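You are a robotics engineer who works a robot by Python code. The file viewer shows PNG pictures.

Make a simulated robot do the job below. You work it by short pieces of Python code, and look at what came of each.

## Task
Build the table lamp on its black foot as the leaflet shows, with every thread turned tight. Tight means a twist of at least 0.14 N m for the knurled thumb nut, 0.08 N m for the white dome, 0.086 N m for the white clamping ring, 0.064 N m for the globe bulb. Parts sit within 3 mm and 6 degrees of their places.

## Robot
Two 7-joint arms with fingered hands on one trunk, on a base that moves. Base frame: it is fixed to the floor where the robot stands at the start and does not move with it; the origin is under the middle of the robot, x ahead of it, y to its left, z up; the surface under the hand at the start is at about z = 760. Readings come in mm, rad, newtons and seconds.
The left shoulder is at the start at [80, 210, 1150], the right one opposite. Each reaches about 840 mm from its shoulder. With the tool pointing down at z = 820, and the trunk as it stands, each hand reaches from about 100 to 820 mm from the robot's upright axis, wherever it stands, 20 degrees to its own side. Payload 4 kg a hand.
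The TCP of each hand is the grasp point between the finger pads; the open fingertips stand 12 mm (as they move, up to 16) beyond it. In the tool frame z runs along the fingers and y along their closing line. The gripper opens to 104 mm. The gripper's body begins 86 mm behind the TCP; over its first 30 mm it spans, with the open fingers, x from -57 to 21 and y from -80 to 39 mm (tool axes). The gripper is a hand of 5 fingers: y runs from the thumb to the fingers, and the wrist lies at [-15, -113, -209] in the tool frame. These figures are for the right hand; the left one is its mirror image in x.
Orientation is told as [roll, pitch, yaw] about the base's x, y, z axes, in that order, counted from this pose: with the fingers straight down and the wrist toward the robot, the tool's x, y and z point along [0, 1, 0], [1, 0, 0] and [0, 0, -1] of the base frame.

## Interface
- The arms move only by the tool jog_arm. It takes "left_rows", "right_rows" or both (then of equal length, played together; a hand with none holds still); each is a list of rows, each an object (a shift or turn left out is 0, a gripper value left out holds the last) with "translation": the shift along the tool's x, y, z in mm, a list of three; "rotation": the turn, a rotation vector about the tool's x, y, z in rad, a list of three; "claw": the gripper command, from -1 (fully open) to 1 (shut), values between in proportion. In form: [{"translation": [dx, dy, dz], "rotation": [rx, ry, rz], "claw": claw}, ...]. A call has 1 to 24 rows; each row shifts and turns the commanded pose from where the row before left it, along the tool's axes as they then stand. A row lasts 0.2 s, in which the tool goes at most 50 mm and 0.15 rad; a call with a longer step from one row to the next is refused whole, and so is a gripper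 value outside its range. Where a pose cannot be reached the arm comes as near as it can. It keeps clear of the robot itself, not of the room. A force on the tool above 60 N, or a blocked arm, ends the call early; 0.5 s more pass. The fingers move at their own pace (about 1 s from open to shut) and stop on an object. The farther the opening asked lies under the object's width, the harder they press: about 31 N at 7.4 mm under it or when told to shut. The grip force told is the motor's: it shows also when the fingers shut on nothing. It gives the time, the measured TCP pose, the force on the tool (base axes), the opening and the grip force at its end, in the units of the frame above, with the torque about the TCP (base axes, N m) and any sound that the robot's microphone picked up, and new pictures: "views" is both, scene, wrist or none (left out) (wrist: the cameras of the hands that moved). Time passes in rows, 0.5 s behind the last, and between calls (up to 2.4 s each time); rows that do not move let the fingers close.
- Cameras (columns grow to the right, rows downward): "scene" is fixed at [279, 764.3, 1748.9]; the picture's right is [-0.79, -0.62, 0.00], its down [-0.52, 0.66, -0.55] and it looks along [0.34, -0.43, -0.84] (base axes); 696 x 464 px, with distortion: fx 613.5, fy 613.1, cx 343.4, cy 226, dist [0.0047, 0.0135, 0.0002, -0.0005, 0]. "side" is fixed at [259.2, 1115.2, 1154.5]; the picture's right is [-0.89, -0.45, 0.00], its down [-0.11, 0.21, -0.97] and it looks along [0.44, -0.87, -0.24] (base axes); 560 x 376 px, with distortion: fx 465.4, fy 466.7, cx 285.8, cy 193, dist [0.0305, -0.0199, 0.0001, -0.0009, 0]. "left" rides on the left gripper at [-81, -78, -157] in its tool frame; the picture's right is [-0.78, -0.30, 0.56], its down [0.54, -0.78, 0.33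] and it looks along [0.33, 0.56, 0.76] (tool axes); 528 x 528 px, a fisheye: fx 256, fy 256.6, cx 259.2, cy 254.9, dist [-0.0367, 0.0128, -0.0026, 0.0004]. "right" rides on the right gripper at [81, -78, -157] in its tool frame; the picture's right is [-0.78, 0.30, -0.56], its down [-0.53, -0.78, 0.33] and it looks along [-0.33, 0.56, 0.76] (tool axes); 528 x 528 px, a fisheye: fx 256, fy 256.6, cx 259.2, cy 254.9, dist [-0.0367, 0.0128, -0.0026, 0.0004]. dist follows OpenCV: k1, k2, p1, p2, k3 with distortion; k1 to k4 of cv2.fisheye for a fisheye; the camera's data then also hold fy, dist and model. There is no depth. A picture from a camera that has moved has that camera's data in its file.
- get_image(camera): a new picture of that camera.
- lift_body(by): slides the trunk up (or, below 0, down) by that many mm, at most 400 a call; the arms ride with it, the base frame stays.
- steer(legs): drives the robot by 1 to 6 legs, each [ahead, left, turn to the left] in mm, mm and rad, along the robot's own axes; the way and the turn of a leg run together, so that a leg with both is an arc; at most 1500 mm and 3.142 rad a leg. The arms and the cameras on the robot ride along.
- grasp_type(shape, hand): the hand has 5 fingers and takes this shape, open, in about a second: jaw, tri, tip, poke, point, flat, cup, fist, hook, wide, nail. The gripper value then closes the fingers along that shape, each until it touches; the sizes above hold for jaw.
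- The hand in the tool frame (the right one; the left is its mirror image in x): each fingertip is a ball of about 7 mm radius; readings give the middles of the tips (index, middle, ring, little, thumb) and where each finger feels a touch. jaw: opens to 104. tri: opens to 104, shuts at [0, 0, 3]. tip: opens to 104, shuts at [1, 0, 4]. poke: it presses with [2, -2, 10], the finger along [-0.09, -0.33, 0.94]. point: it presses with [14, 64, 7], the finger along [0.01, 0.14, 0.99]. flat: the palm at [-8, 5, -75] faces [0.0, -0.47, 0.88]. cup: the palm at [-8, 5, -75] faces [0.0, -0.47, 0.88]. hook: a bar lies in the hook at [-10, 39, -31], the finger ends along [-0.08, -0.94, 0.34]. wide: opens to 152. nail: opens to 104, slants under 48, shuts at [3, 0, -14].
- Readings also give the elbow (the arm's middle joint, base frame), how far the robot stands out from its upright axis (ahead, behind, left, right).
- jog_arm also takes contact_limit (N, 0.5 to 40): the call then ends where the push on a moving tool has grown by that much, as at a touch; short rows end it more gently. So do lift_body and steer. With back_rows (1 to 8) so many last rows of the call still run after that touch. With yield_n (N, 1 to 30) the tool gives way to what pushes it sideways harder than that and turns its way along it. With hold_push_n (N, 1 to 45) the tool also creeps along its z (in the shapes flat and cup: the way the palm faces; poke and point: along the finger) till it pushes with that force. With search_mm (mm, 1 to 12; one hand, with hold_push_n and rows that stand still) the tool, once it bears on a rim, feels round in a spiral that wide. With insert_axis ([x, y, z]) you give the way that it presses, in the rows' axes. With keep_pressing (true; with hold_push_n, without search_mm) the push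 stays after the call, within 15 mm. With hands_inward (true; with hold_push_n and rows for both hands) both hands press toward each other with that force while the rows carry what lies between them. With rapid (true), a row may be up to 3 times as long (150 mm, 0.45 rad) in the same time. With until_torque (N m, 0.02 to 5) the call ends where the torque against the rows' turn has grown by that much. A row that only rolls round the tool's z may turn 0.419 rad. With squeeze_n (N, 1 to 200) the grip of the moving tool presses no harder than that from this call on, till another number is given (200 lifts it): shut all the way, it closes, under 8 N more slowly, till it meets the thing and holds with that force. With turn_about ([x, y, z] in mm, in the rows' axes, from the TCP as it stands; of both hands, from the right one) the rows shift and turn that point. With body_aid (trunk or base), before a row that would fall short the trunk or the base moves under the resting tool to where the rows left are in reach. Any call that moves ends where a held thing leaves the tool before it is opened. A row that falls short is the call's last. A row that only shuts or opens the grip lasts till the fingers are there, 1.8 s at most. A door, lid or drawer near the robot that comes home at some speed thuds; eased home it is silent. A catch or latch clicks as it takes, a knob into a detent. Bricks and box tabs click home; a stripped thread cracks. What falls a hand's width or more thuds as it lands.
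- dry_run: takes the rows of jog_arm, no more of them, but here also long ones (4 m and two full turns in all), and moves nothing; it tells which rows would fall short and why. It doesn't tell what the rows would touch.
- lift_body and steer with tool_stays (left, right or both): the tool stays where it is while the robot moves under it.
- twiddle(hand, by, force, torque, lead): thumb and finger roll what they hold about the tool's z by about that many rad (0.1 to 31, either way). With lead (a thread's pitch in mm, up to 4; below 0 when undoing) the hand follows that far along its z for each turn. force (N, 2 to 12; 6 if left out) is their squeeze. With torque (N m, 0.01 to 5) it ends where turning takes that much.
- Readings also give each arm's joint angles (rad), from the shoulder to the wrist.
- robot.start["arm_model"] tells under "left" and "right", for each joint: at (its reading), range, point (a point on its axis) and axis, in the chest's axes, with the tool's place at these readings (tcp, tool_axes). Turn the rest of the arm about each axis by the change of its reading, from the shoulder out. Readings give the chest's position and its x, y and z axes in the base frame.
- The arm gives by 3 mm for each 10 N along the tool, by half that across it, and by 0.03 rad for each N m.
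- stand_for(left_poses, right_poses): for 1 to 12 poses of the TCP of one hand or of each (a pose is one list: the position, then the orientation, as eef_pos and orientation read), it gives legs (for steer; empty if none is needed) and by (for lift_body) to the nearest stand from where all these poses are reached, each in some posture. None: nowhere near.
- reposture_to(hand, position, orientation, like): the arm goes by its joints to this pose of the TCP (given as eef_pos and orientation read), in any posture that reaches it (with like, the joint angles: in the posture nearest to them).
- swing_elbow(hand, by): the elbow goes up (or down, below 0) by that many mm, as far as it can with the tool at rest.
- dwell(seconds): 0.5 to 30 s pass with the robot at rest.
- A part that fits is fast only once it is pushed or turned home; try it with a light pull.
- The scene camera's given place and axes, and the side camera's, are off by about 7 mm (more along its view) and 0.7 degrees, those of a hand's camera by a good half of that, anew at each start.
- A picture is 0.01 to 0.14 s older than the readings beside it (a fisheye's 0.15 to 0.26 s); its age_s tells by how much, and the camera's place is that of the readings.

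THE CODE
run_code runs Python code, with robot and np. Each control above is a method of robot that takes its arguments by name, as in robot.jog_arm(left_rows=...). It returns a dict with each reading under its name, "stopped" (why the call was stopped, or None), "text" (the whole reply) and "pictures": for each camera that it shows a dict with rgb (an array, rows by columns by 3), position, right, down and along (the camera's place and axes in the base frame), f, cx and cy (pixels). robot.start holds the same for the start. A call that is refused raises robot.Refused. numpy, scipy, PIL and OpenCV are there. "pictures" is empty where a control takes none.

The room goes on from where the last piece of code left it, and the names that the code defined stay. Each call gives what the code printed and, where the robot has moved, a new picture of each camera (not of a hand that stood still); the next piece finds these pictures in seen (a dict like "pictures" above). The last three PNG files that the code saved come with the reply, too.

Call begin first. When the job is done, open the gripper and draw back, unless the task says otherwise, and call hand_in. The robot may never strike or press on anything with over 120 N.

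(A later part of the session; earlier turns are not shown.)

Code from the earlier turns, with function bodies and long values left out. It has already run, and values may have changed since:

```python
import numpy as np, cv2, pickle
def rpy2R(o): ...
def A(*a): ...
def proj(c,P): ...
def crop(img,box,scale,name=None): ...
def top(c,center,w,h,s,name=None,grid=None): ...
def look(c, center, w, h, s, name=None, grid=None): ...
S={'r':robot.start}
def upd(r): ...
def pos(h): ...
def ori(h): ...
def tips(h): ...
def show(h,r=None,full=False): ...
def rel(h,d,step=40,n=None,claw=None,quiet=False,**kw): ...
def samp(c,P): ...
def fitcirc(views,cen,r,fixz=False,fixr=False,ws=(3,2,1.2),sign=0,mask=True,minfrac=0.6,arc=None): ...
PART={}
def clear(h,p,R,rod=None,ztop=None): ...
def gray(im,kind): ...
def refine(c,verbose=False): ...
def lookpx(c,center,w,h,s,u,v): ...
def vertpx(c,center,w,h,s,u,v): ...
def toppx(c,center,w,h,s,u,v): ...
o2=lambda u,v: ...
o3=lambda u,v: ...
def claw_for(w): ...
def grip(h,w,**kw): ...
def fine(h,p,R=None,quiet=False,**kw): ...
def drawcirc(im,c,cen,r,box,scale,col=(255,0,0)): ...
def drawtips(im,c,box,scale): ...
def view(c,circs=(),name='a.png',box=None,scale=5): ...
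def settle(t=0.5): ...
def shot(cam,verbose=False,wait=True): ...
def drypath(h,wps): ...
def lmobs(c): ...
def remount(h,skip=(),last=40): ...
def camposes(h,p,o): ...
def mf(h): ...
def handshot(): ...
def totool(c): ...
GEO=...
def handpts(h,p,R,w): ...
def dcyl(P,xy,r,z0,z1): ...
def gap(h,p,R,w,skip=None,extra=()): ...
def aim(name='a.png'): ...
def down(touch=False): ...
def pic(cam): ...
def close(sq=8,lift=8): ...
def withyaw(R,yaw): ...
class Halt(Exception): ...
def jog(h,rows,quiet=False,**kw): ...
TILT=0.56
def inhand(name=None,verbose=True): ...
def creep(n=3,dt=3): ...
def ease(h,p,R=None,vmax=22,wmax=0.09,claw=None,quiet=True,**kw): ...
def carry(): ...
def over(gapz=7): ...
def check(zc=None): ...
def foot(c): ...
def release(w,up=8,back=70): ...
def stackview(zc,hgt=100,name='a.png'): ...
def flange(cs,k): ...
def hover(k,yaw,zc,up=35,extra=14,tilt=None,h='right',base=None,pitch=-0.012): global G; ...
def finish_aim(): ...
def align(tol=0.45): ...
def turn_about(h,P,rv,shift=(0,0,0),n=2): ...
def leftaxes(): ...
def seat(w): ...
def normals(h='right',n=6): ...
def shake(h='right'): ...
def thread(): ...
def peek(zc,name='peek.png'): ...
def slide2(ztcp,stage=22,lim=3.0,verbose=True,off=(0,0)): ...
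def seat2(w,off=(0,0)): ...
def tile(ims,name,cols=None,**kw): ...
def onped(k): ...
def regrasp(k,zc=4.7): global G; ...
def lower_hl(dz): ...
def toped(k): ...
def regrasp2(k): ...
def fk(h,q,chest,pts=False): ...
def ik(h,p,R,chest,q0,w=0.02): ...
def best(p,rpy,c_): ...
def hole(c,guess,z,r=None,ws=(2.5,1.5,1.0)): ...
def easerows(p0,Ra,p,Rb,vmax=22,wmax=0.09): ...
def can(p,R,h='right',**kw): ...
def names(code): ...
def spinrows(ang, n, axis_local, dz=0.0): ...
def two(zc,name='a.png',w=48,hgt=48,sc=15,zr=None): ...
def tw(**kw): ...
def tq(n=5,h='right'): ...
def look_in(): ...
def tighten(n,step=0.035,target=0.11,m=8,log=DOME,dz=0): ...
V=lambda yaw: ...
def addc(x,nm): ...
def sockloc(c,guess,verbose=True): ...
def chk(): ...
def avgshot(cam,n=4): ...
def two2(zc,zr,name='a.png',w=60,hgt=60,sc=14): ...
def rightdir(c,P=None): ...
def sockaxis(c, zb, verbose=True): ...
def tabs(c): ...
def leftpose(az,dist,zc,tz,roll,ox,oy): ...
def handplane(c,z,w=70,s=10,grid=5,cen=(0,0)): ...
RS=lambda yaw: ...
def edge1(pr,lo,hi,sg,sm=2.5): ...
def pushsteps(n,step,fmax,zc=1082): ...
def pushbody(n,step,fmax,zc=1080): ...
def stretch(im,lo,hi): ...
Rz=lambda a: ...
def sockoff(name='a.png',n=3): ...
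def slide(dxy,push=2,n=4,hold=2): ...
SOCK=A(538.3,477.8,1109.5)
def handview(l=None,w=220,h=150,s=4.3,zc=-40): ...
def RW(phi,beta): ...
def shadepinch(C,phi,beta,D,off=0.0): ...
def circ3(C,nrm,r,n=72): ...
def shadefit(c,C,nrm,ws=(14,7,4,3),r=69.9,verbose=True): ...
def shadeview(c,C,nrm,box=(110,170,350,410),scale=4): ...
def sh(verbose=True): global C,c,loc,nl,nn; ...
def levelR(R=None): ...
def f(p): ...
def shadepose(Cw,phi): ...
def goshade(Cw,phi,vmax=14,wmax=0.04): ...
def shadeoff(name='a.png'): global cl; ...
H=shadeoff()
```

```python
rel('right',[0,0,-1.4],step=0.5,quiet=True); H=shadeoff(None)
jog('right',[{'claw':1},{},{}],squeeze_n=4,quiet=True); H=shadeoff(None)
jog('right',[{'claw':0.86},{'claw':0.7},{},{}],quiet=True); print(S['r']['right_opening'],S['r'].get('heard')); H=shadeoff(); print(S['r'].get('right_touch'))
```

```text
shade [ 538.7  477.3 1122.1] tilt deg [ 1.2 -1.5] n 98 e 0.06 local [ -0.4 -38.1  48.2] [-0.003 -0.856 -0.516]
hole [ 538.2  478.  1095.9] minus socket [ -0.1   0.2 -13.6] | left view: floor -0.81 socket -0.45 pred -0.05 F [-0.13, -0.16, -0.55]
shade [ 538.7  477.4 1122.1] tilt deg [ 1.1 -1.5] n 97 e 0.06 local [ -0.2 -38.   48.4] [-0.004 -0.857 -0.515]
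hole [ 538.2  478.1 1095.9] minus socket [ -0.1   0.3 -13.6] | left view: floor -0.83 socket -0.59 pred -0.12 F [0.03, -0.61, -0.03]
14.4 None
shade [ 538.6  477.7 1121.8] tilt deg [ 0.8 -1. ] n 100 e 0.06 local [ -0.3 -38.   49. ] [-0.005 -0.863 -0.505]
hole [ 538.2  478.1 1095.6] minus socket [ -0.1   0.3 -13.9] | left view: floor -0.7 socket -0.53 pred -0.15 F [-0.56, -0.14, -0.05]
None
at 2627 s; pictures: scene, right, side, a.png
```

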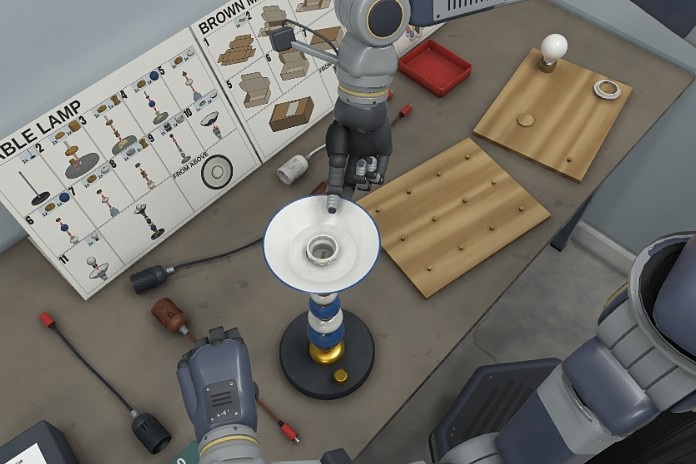

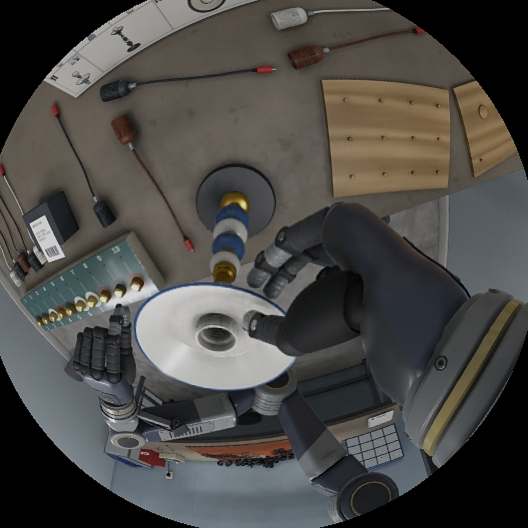

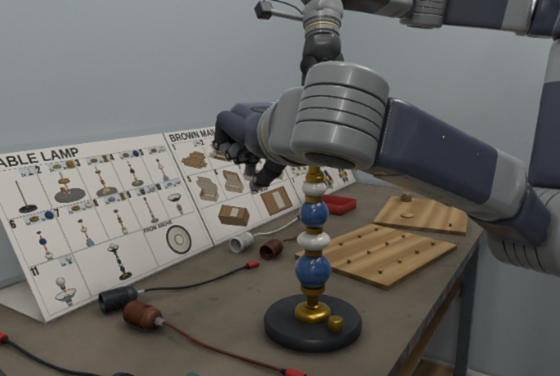

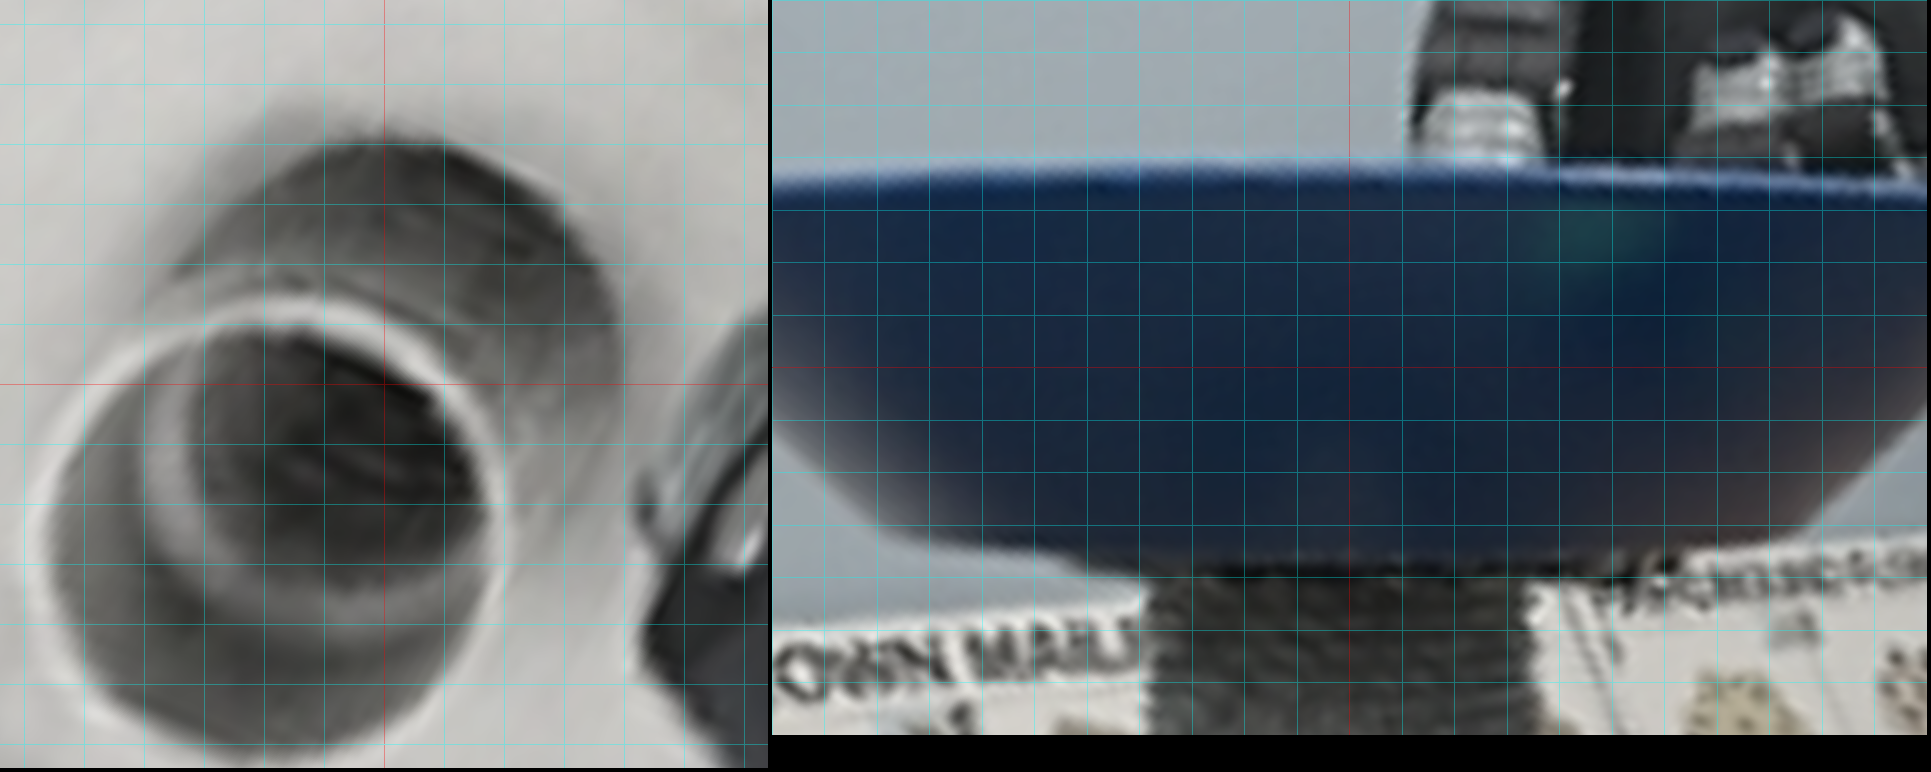

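```python
print(pos('right'), ori('right'))
```

```text
<lambda> (yaw)
[ 565.7  422.4 1111.3] [[ 0.904  0.201 -0.378]
 [ 0.428 -0.446  0.786]
 [-0.01  -0.872 -0.489]]
at 2627 s; pictures: none, as the robot has not moved
```

```python
ph=np.radians(-64); o_=A(np.cos(ph),np.sin(ph),0); dd=o_*np.cos(np.radians(43.6))+A(0,0,np.sin(np.radians(43.6)))
r=rel('right',dd*15,step=3,contact_limit=1.5); print(r.get('right_touch'))
r=rel('right',dd*30,step=4,contact_limit=1.5); print(r.get('right_touch'))
c=avgshot('right',2); C,nrm,_,_=shadefit(c,A(SOCK[0],SOCK[1],1121),A(0,0,1.),r=69.6)
shadeview(c,C,nrm,box=(100,170,400,470),scale=3).save('a.png')
```

```text
right t 2628.5 pos [569.5, 411.5, 1121.8] rpy [-0.022, 1.062, -1.147] F [-0.5, -0.4, -0.5] T [0.01, 0.0, 0.01] open 14.4 grip 0.1 stop None
    {"right joints allow a turn about the tool's z of": [0.698, -1.571]}
None
right t 2630.5 pos [581.0, 393.5, 1144.2] rpy [-0.02, 1.062, -1.146] F [0.2, -0.3, -0.6] T [0.02, 0.03, -0.01] open 14.4 grip 0.0 stop None
    {"right joints allow a turn about the tool's z of": [0.698, -3.665]}
None
shade [ 539.   478.  1121.9] tilt deg [ 0.7 -0.9] n 97 e 0.04 local [ -1.  -26.   92.8] [-0.005 -0.864 -0.504]
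at 2631 s; pictures: scene, right, side, a.png
```

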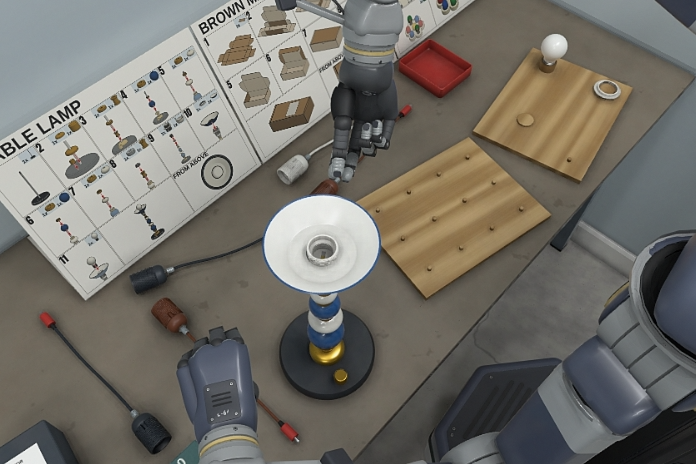

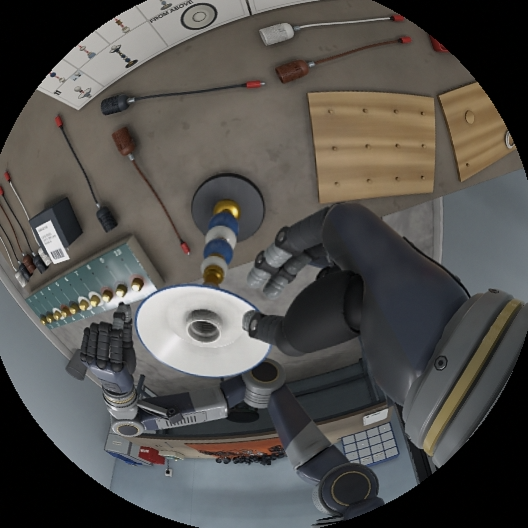

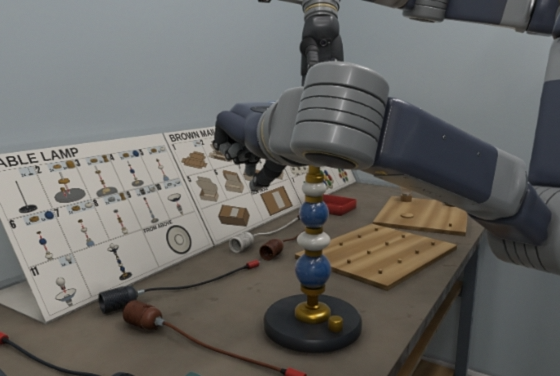

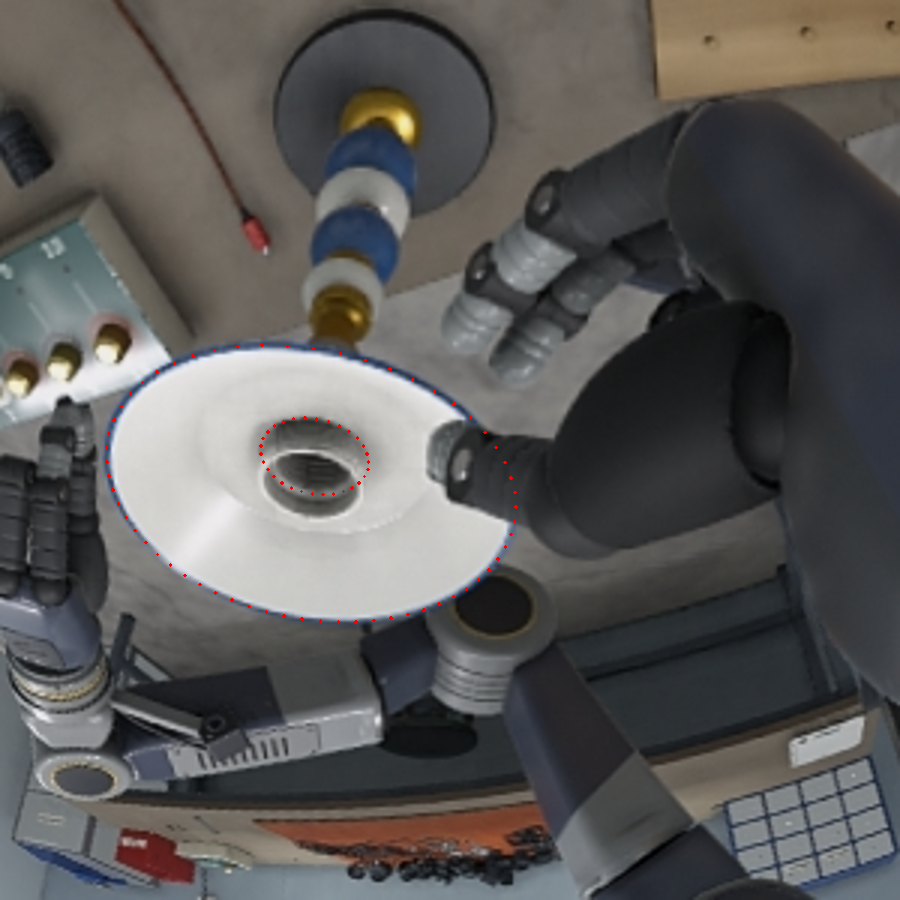

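```python
r=rel('right',dd*30+A(0,-40,0),step=15)
print(can([580,250,1130],V(-0.6)))
r=ease('right',[580,250,1130],V(-0.6),vmax=30,wmax=0.11,quiet=False)
print(r['right_joint angles'],r['right_elbow'])
```

```text
right t 2632.5 pos [590.4, 333.7, 1162.7] rpy [-0.018, 1.064, -1.146] F [0.0, 0.8, -0.2] T [0.01, -0.02, 0.02] open 14.4 grip 0.0 stop None
    {"right joints allow a turn about the tool's z of": [0.698, -3.665]}
every row is in reach
right t 2636.5 pos [578.6, 249.3, 1131.9] rpy [-0.009, -0.004, -0.595] F [-0.4, -0.2, -0.5] T [0.01, -0.01, 0.01] open 14.4 grip 0.1 stop None
    {"right joints allow a turn about the tool's z of": [0.698, -3.491]}
[-0.07, 1.986, -1.766, 1.456, 1.436, -1.754, 2.042] [461.9, 4.6, 1391.0]
at 2636 s; pictures: scene, right, side
```

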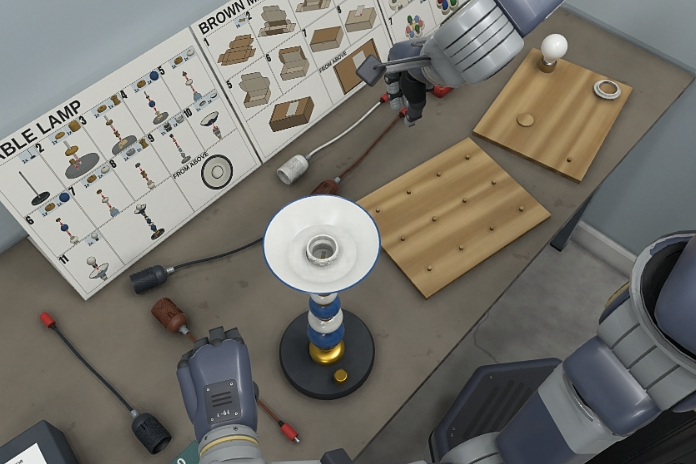

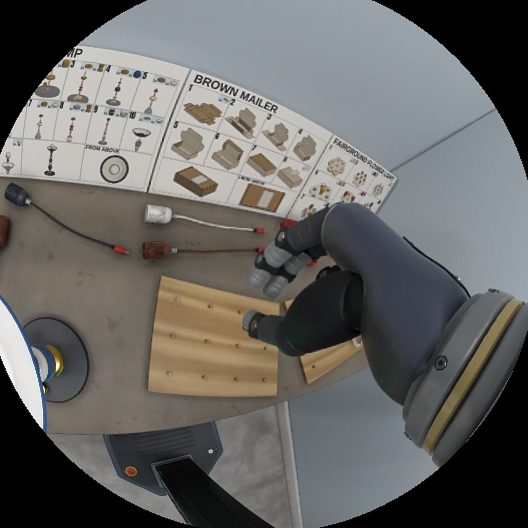

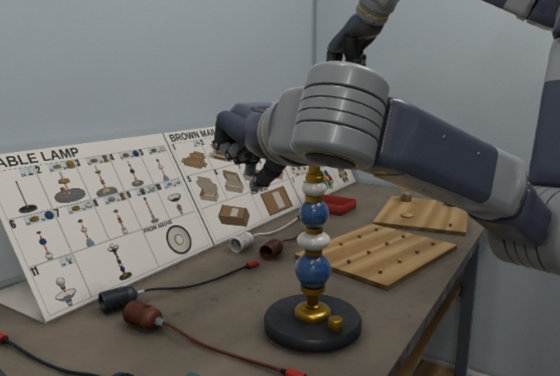

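```python
r=upd(robot.grasp_type(shape='tip',hand='right')); show('right'); print(r['chest position'] if 'chest position' in r else [k for k in r if 'chest' in k])
r=ease('right',[560,40,1000],V(-0.6),vmax=36,quiet=False)
print(can([470,-300,900],V(-0.7)))
r=ease('right',[470,-300,900],V(-0.7),vmax=36,quiet=False)
print(r['right_joint angles'],r['right_elbow'])
for y in (-0.4,-0.7,-1.0,-1.3): print(y,can([441.5,-369.7,785],V(y)))
print(pos('left'))
```

```text
right t 2637.4 pos [579.1, 249.8, 1132.3] rpy [-0.009, -0.004, -0.595] F [0.3, 0.0, -0.1] T [0.05, 0.01, 0.0] open 101.2 grip 0.0 stop None
[108.6, 213.5, 1263.3]
right t 2641.0 pos [561.4, 42.7, 998.0] rpy [-0.001, -0.005, -0.597] F [0.1, -0.1, -0.3] T [0.0, 0.01, 0.0] open 98.9 grip 0.1 stop None
    {"right joints allow a turn about the tool's z of": [1.571, 0.0]}
every row is in reach
right t 2645.2 pos [466.9, -300.8, 898.7] rpy [0.007, -0.007, -0.706] F [-0.4, 0.3, 0.6] T [0.02, -0.01, -0.01] open 98.9 grip 0.1 stop None
    {"right joints allow a turn about the tool's z of": [2.443, -4.363]}
[1.595, 1.716, -2.375, 1.801, 0.473, -0.557, 1.751] [166.9, -291.8, 1325.4]
-0.4 every row is in reach
-0.7 every row is in reach
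-1.0 every row is in reach
-1.3 every row is in reach
[ 558.8  624.6 1038.2]
at 2645 s; pictures: scene, right, side
```

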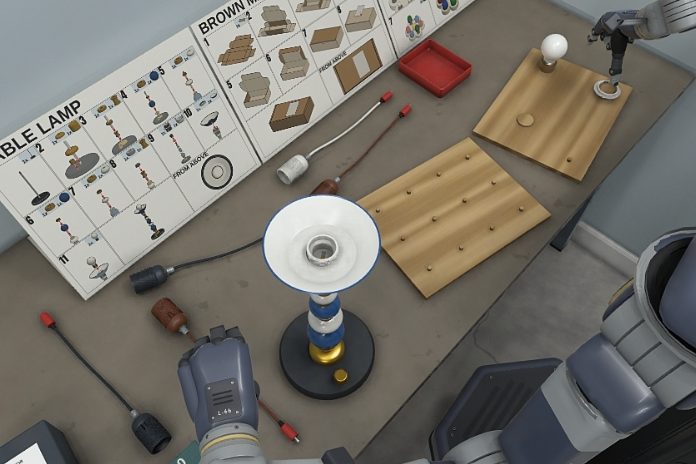

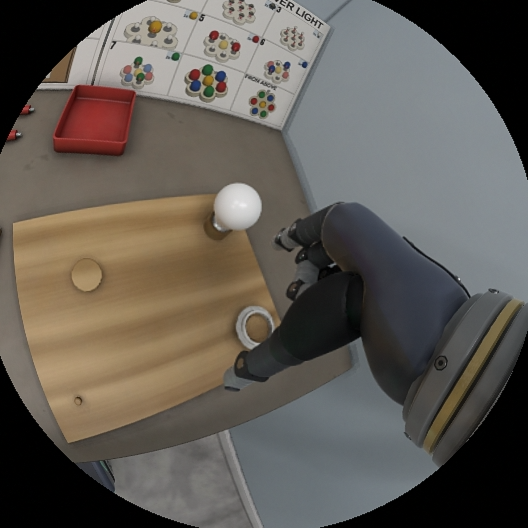

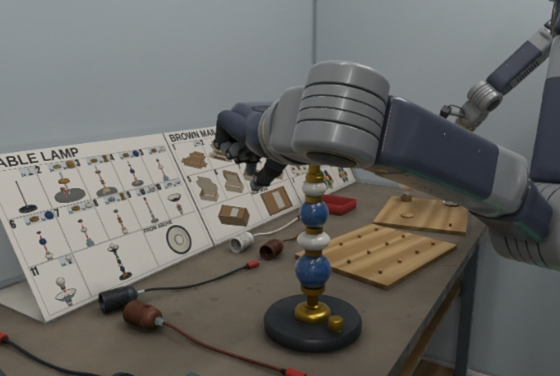

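```python
r=ease('right',[441.5,-369.7,812],V(-0.7),vmax=25,quiet=False,claw=claw_for(80))
c=avgshot('right',4); RG=[c]
a=crop(c,(200,240,320,360),8); b=top(c,A(441.5,-369.7,787),90,90,10.6,grid=10)
tile([a,b],'a.png')
```

```text
right t 2647.1 pos [444.1, -370.9, 811.7] rpy [-0.001, 0.002, -0.696] F [-0.5, -0.4, 0.2] T [-0.01, 0.01, -0.01] open 83.1 grip 0.1 stop None
    {"right joints allow a turn about the tool's z of": [2.793, -2.094]}
at 2648 s; pictures: scene, right, side, a.png
```

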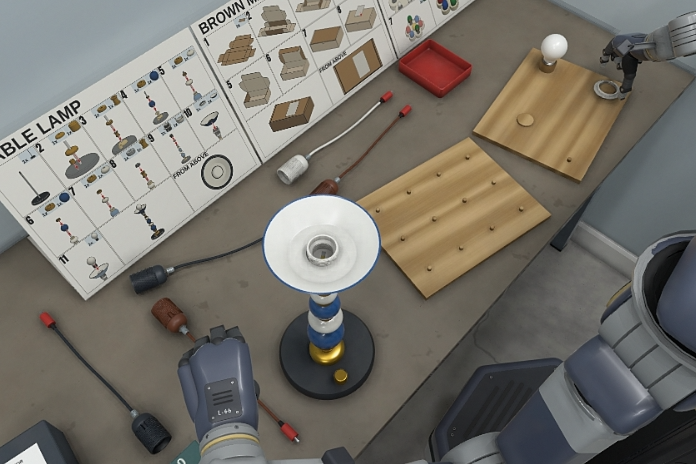

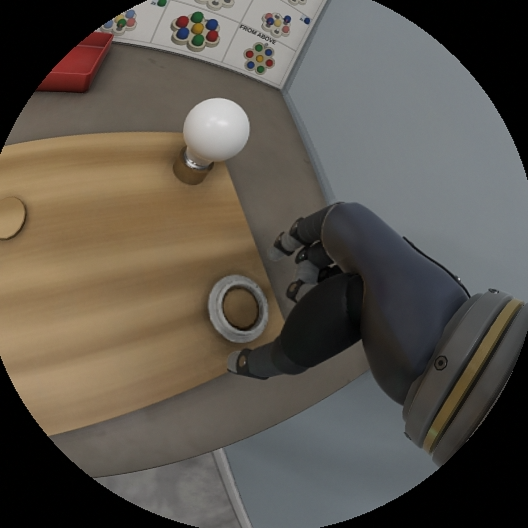

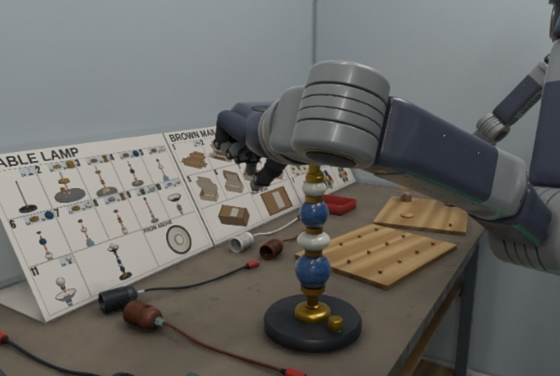

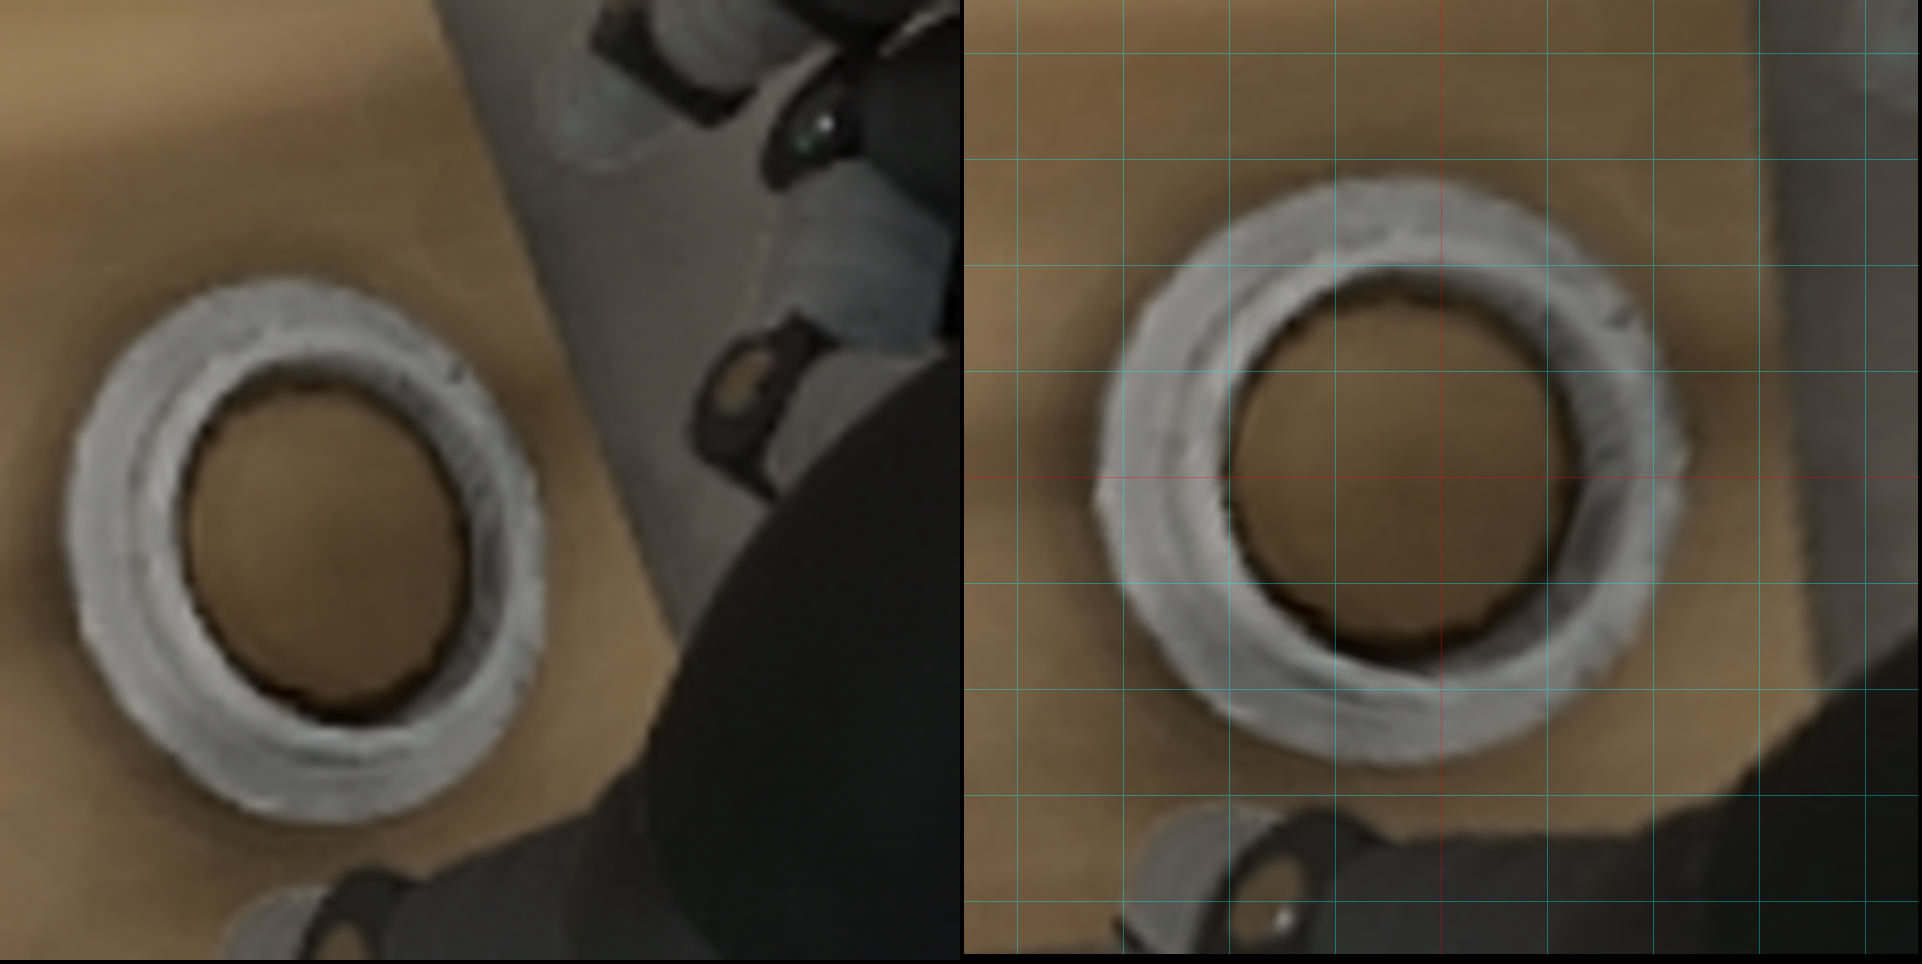

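```python
r=ease('right',[470,-265,830],V(-0.9),vmax=25,quiet=True); c=avgshot('right',5); RG.append(c); print(c['position'])
print(gap('right',A(450,-250,800),V(-1.0),80))
r=ease('right',[450,-250,803],V(-1.1),vmax=25,quiet=True); c=avgshot('right',5); RG.append(c); print(c['position'])
tile([look(k,A(441.5,-369.7,780),80,60,11,grid=None) for k in RG[1:]],'a.png')
```

```text
[ 483.226 -152.736  979.405]
(np.float64(39.1), 'shade')
[ 485.974 -140.614  952.099]
at 2652 s; pictures: scene, right, side, a.png
```

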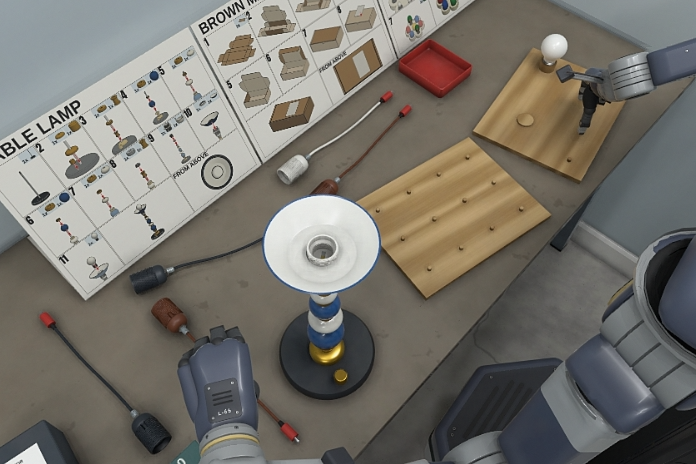

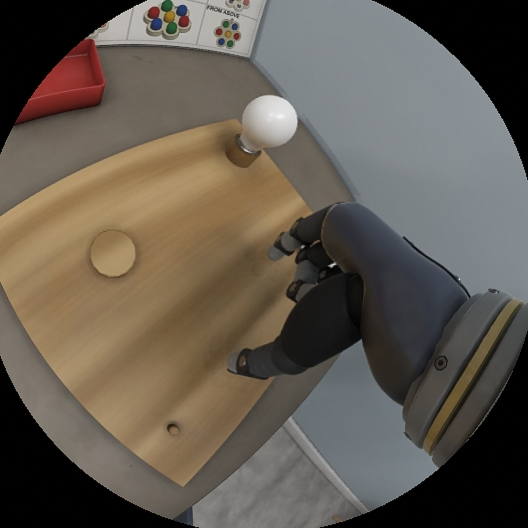

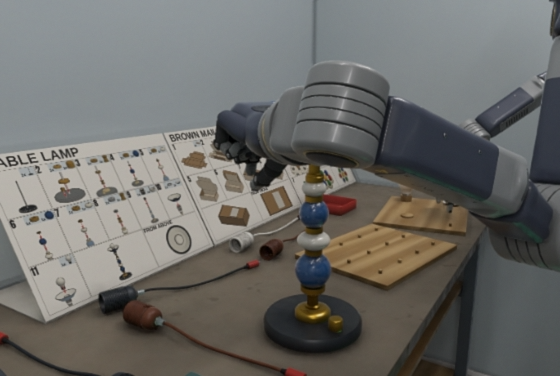

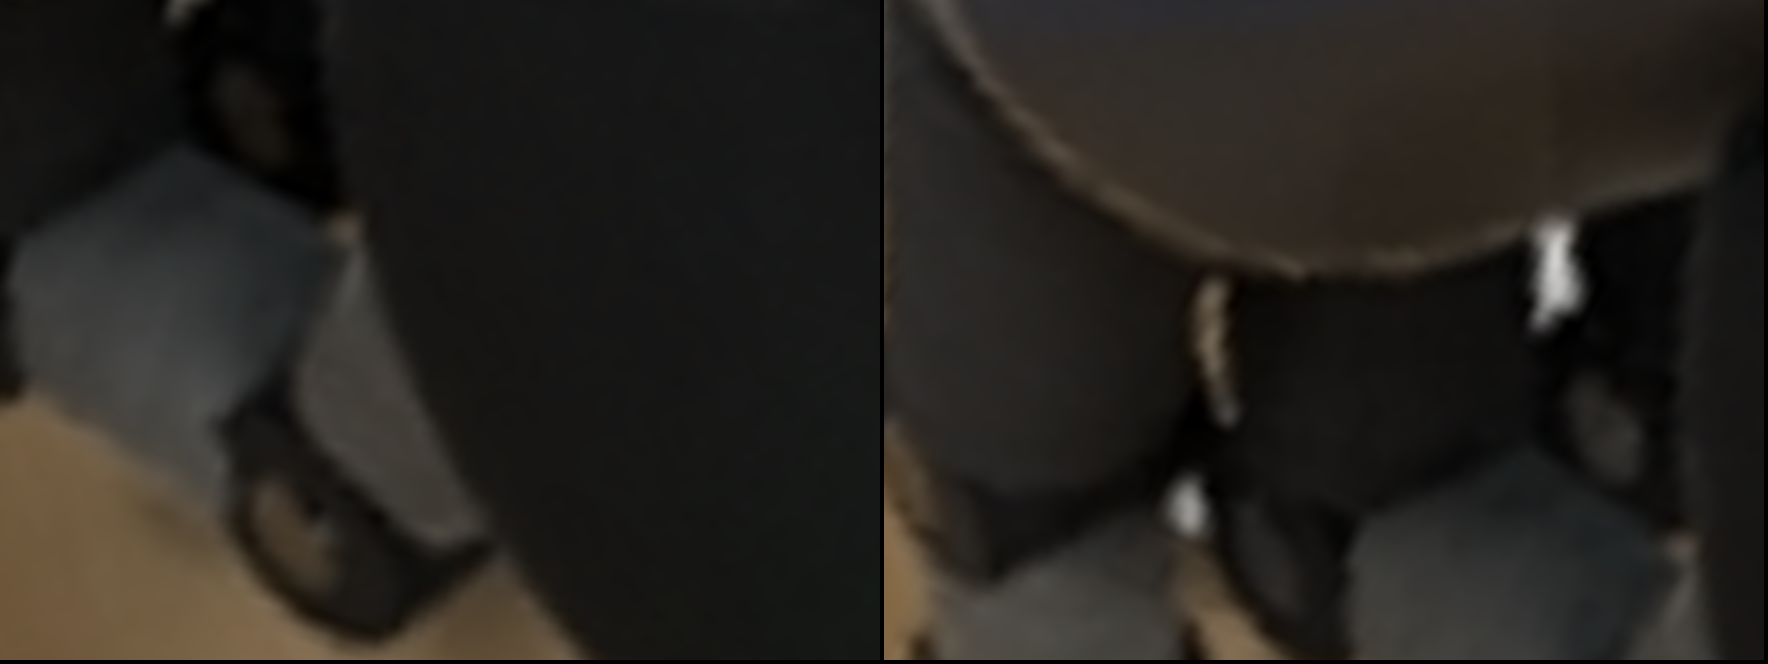

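```python
RG=RG[:1]
print(can([360,-268,803],V(-1.1)))
r=ease('right',[360,-268,803],V(-1.1),vmax=25,quiet=True); c=avgshot('right',6); RG.append(c); print(c['position'])
R_=rpy2R([0,-0.5,-1.1]); print(R_.round(2), can([372,-292,800],R_))
tile([look(k,A(441.5,-369.7,780),80,60,11,grid=None) for k in RG[1:]],'a.png')
```

```text
every row is in reach
[ 395.165 -158.933  952.055]
[[ 0.89  0.4   0.22]
 [ 0.45 -0.78 -0.43]
 [-0.    0.48 -0.88]] right hand would fall short: row 4, 5, 6, 7 (row 4: joint 1, 3 at its end (1 is at the shoulder); short by 4.0 mm and 0.07 rad; another posture of the
at 2655 s; pictures: scene, right, side, a.png
```

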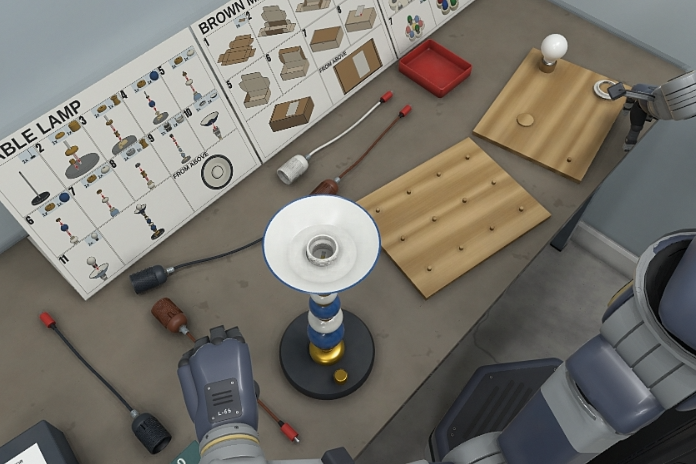

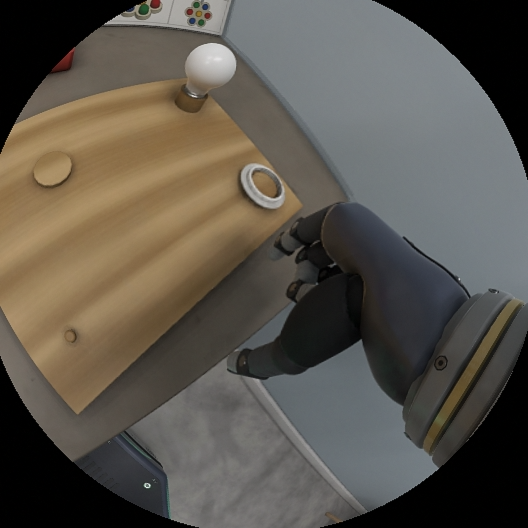

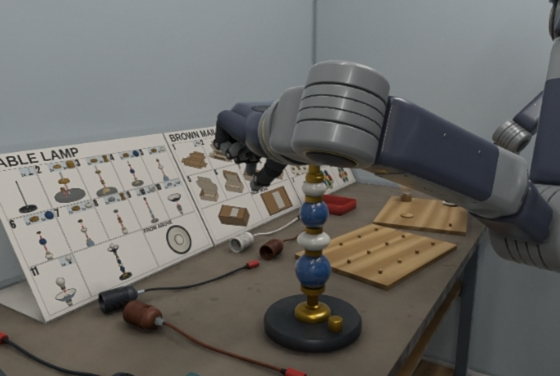

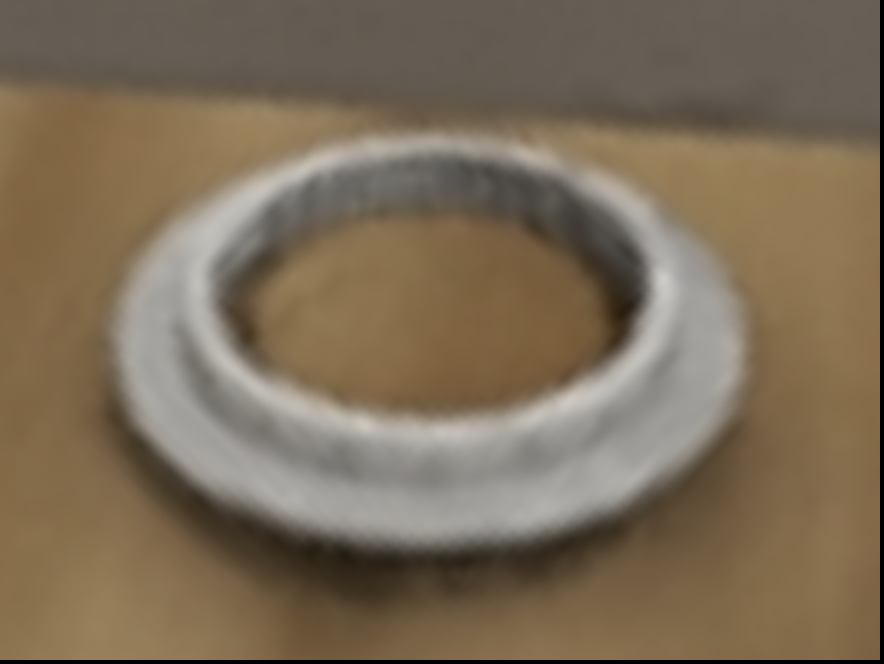

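```python
x1,n1,e1=fitcirc(RG,[441.5,-369.7,787],19.5,mask=False,ws=(1.5,1.0,0.8),minfrac=0.3); print('inner top',x1,n1,e1)
x2,n2,e2=fitcirc(RG,[441.5,-369.7,780],28.8,mask=False,ws=(2,1.5,1.0),minfrac=0.3); print('flange',x2,n2,e2)
ims=[]
for c in RG:
    u=proj(c,A(441.5,-369.7,783)[None])[0]; box=(int(u[0])-40,int(u[1])-40,int(u[0])+40,int(u[1])+40)
    im=crop(c,box,12)
    for cen,r_ in [(x1[:3],x1[3]),(x1[:3],22.1),(x2[:3],x2[3]),(A(x1[0],x1[1],x2[2]+1),22.1)]: drawcirc(im,c,cen,r_,box,12)
    ims.append(im)
tile(ims,'a.png')
```

```text
inner top [ 442.201 -368.487  786.699   19.444] 2 0.1888106948060546
flange [ 442.436 -369.156  780.117   28.631] 2 0.1706386626202736
at 2655 s; pictures: a.png
```

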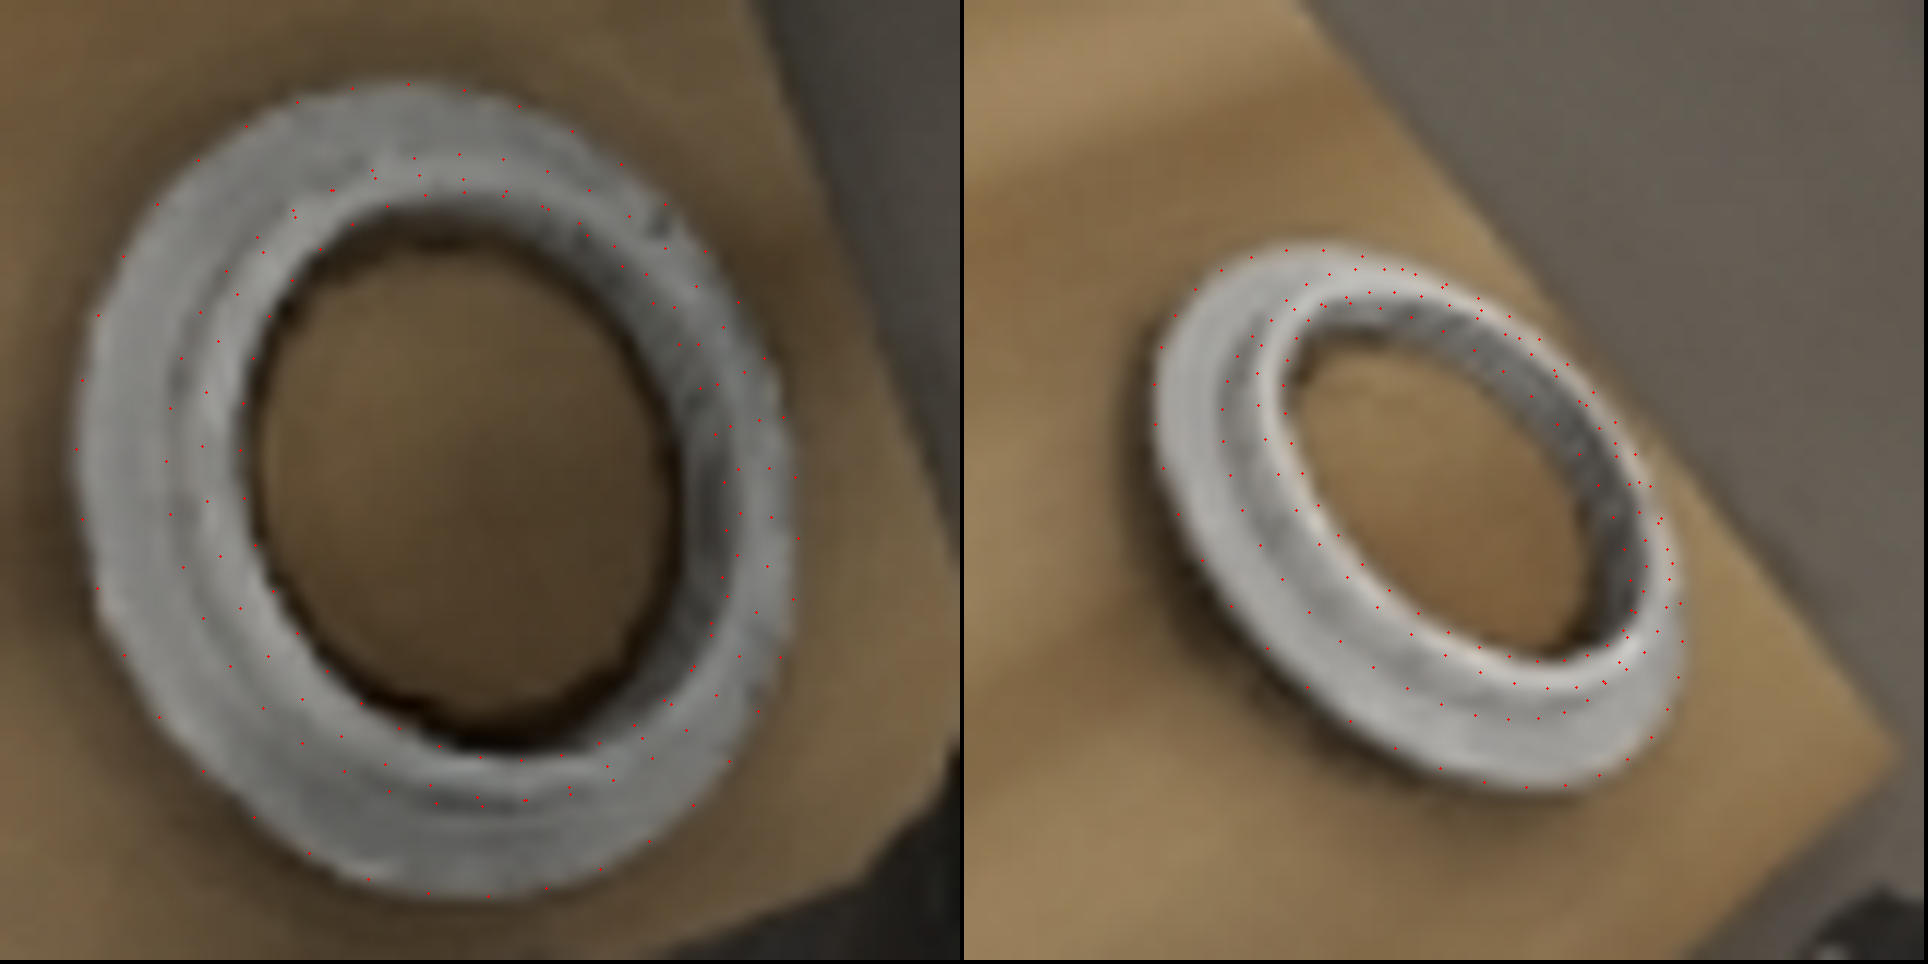

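```python
PART['ring']=A(442.2,-368.6,786.7,19.44); GEO['ring']=(22.1,15.0,'c'); print(TILT)
rel('right',[0,0,40],step=15,quiet=True)
R_=rpy2R([TILT,-0.012,-0.7]); ease('right',[442.2,-368.6,835],R_,claw=claw_for(49))
G={'k':'ring','R':R_,'zc':16.3,'h':'right','ztop':786.7,'hh':15,'hr':19.44}
ease('right',[442.2,-368.6,806],R_); c=aim(); chk(); print(tips('right') if callable(tips) else '')
```

```text
0.56
Traceback (most recent call last):
  File "code300", line 3, in <module>
    R_=rpy2R([TILT,-0.012,-0.7]); ease('right',[442.2,-368.6,835],R_,claw=claw_for(49))
                                  ~~~~^^^^^^^^^^^^^^^^^^^^^^^^^^^^^^^^^^^^^^^^^^^^^^^^^
  File "code69", line 11, in ease
    if not dr['text'].startswith('every'): raise Halt(dr['text'])
                                           ^^^^^^^^^^^^^^^^^^^^^^
Halt: right hand would fall short: row 9, 10, 11, 12 (row 9: joint 1, 7 at its end (1 is at the shoulder); short by 11.0 mm and 0.07 rad; another posture of the arm reaches the last pose; with body_aid the robot looks for a place from which the rows are in reach)
right fingertips at the last pose, as now bent (base frame): [[482.0, -398.0, 830.0], [420.0, -391.0, 868.0], [406.0, -403.0, 867.0], [397.0, -413.0, 866.0], [409.0, -337.0, 830.0]]
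at 2656 s; pictures: scene, right, side
```

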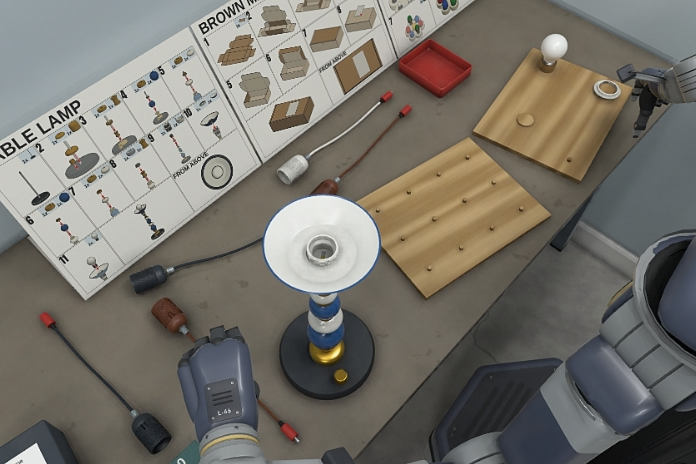

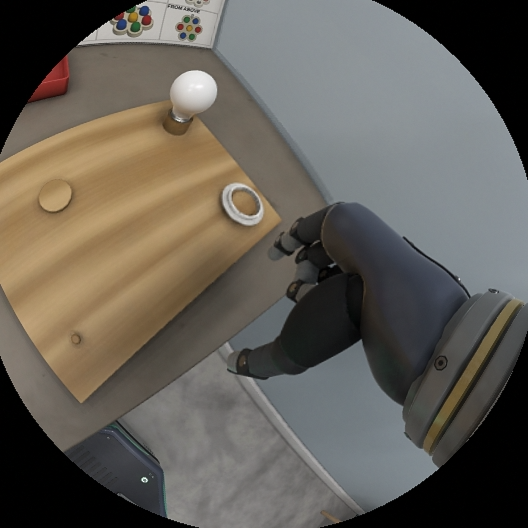

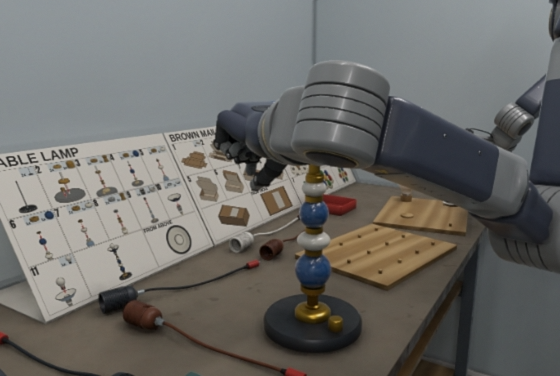

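```python
R_=rpy2R([0,-0.008,-0.7]); ease('right',[442.2,-368.6,835],R_,claw=claw_for(49))
G={'k':'ring','R':R_,'zc':16.3,'h':'right','ztop':786.7,'hh':15,'hr':19.44}
ease('right',[442.2,-368.6,803],R_); c=aim(); chk(); print(c['tips'])
```

```text
refine n 14 table 0 e [-0.046  0.303  0.14  -0.751 -0.215  0.784] sd [0.642 0.597 0.638]
hole [ 442.077 -367.992  786.7     19.318] 0.21 vs [ 442.2 -368.6  786.7] to go [  0.078  -2.065 -10.032] rot err [-0.003  0.005 -0.   ]
[ 441.9 -367.7  801.3] [0.005, -0.009, -0.701] open 48.7 0.0
[[  0.5  31.8   3.7]
 [ -8.5  -4.  -47.3]
 [-24.7  -7.4 -54.8]
 [-36.2  -8.  -62.5]
 [  0.1 -32.6   2.5]]
at 2660 s; pictures: scene, right, side, a.png
```

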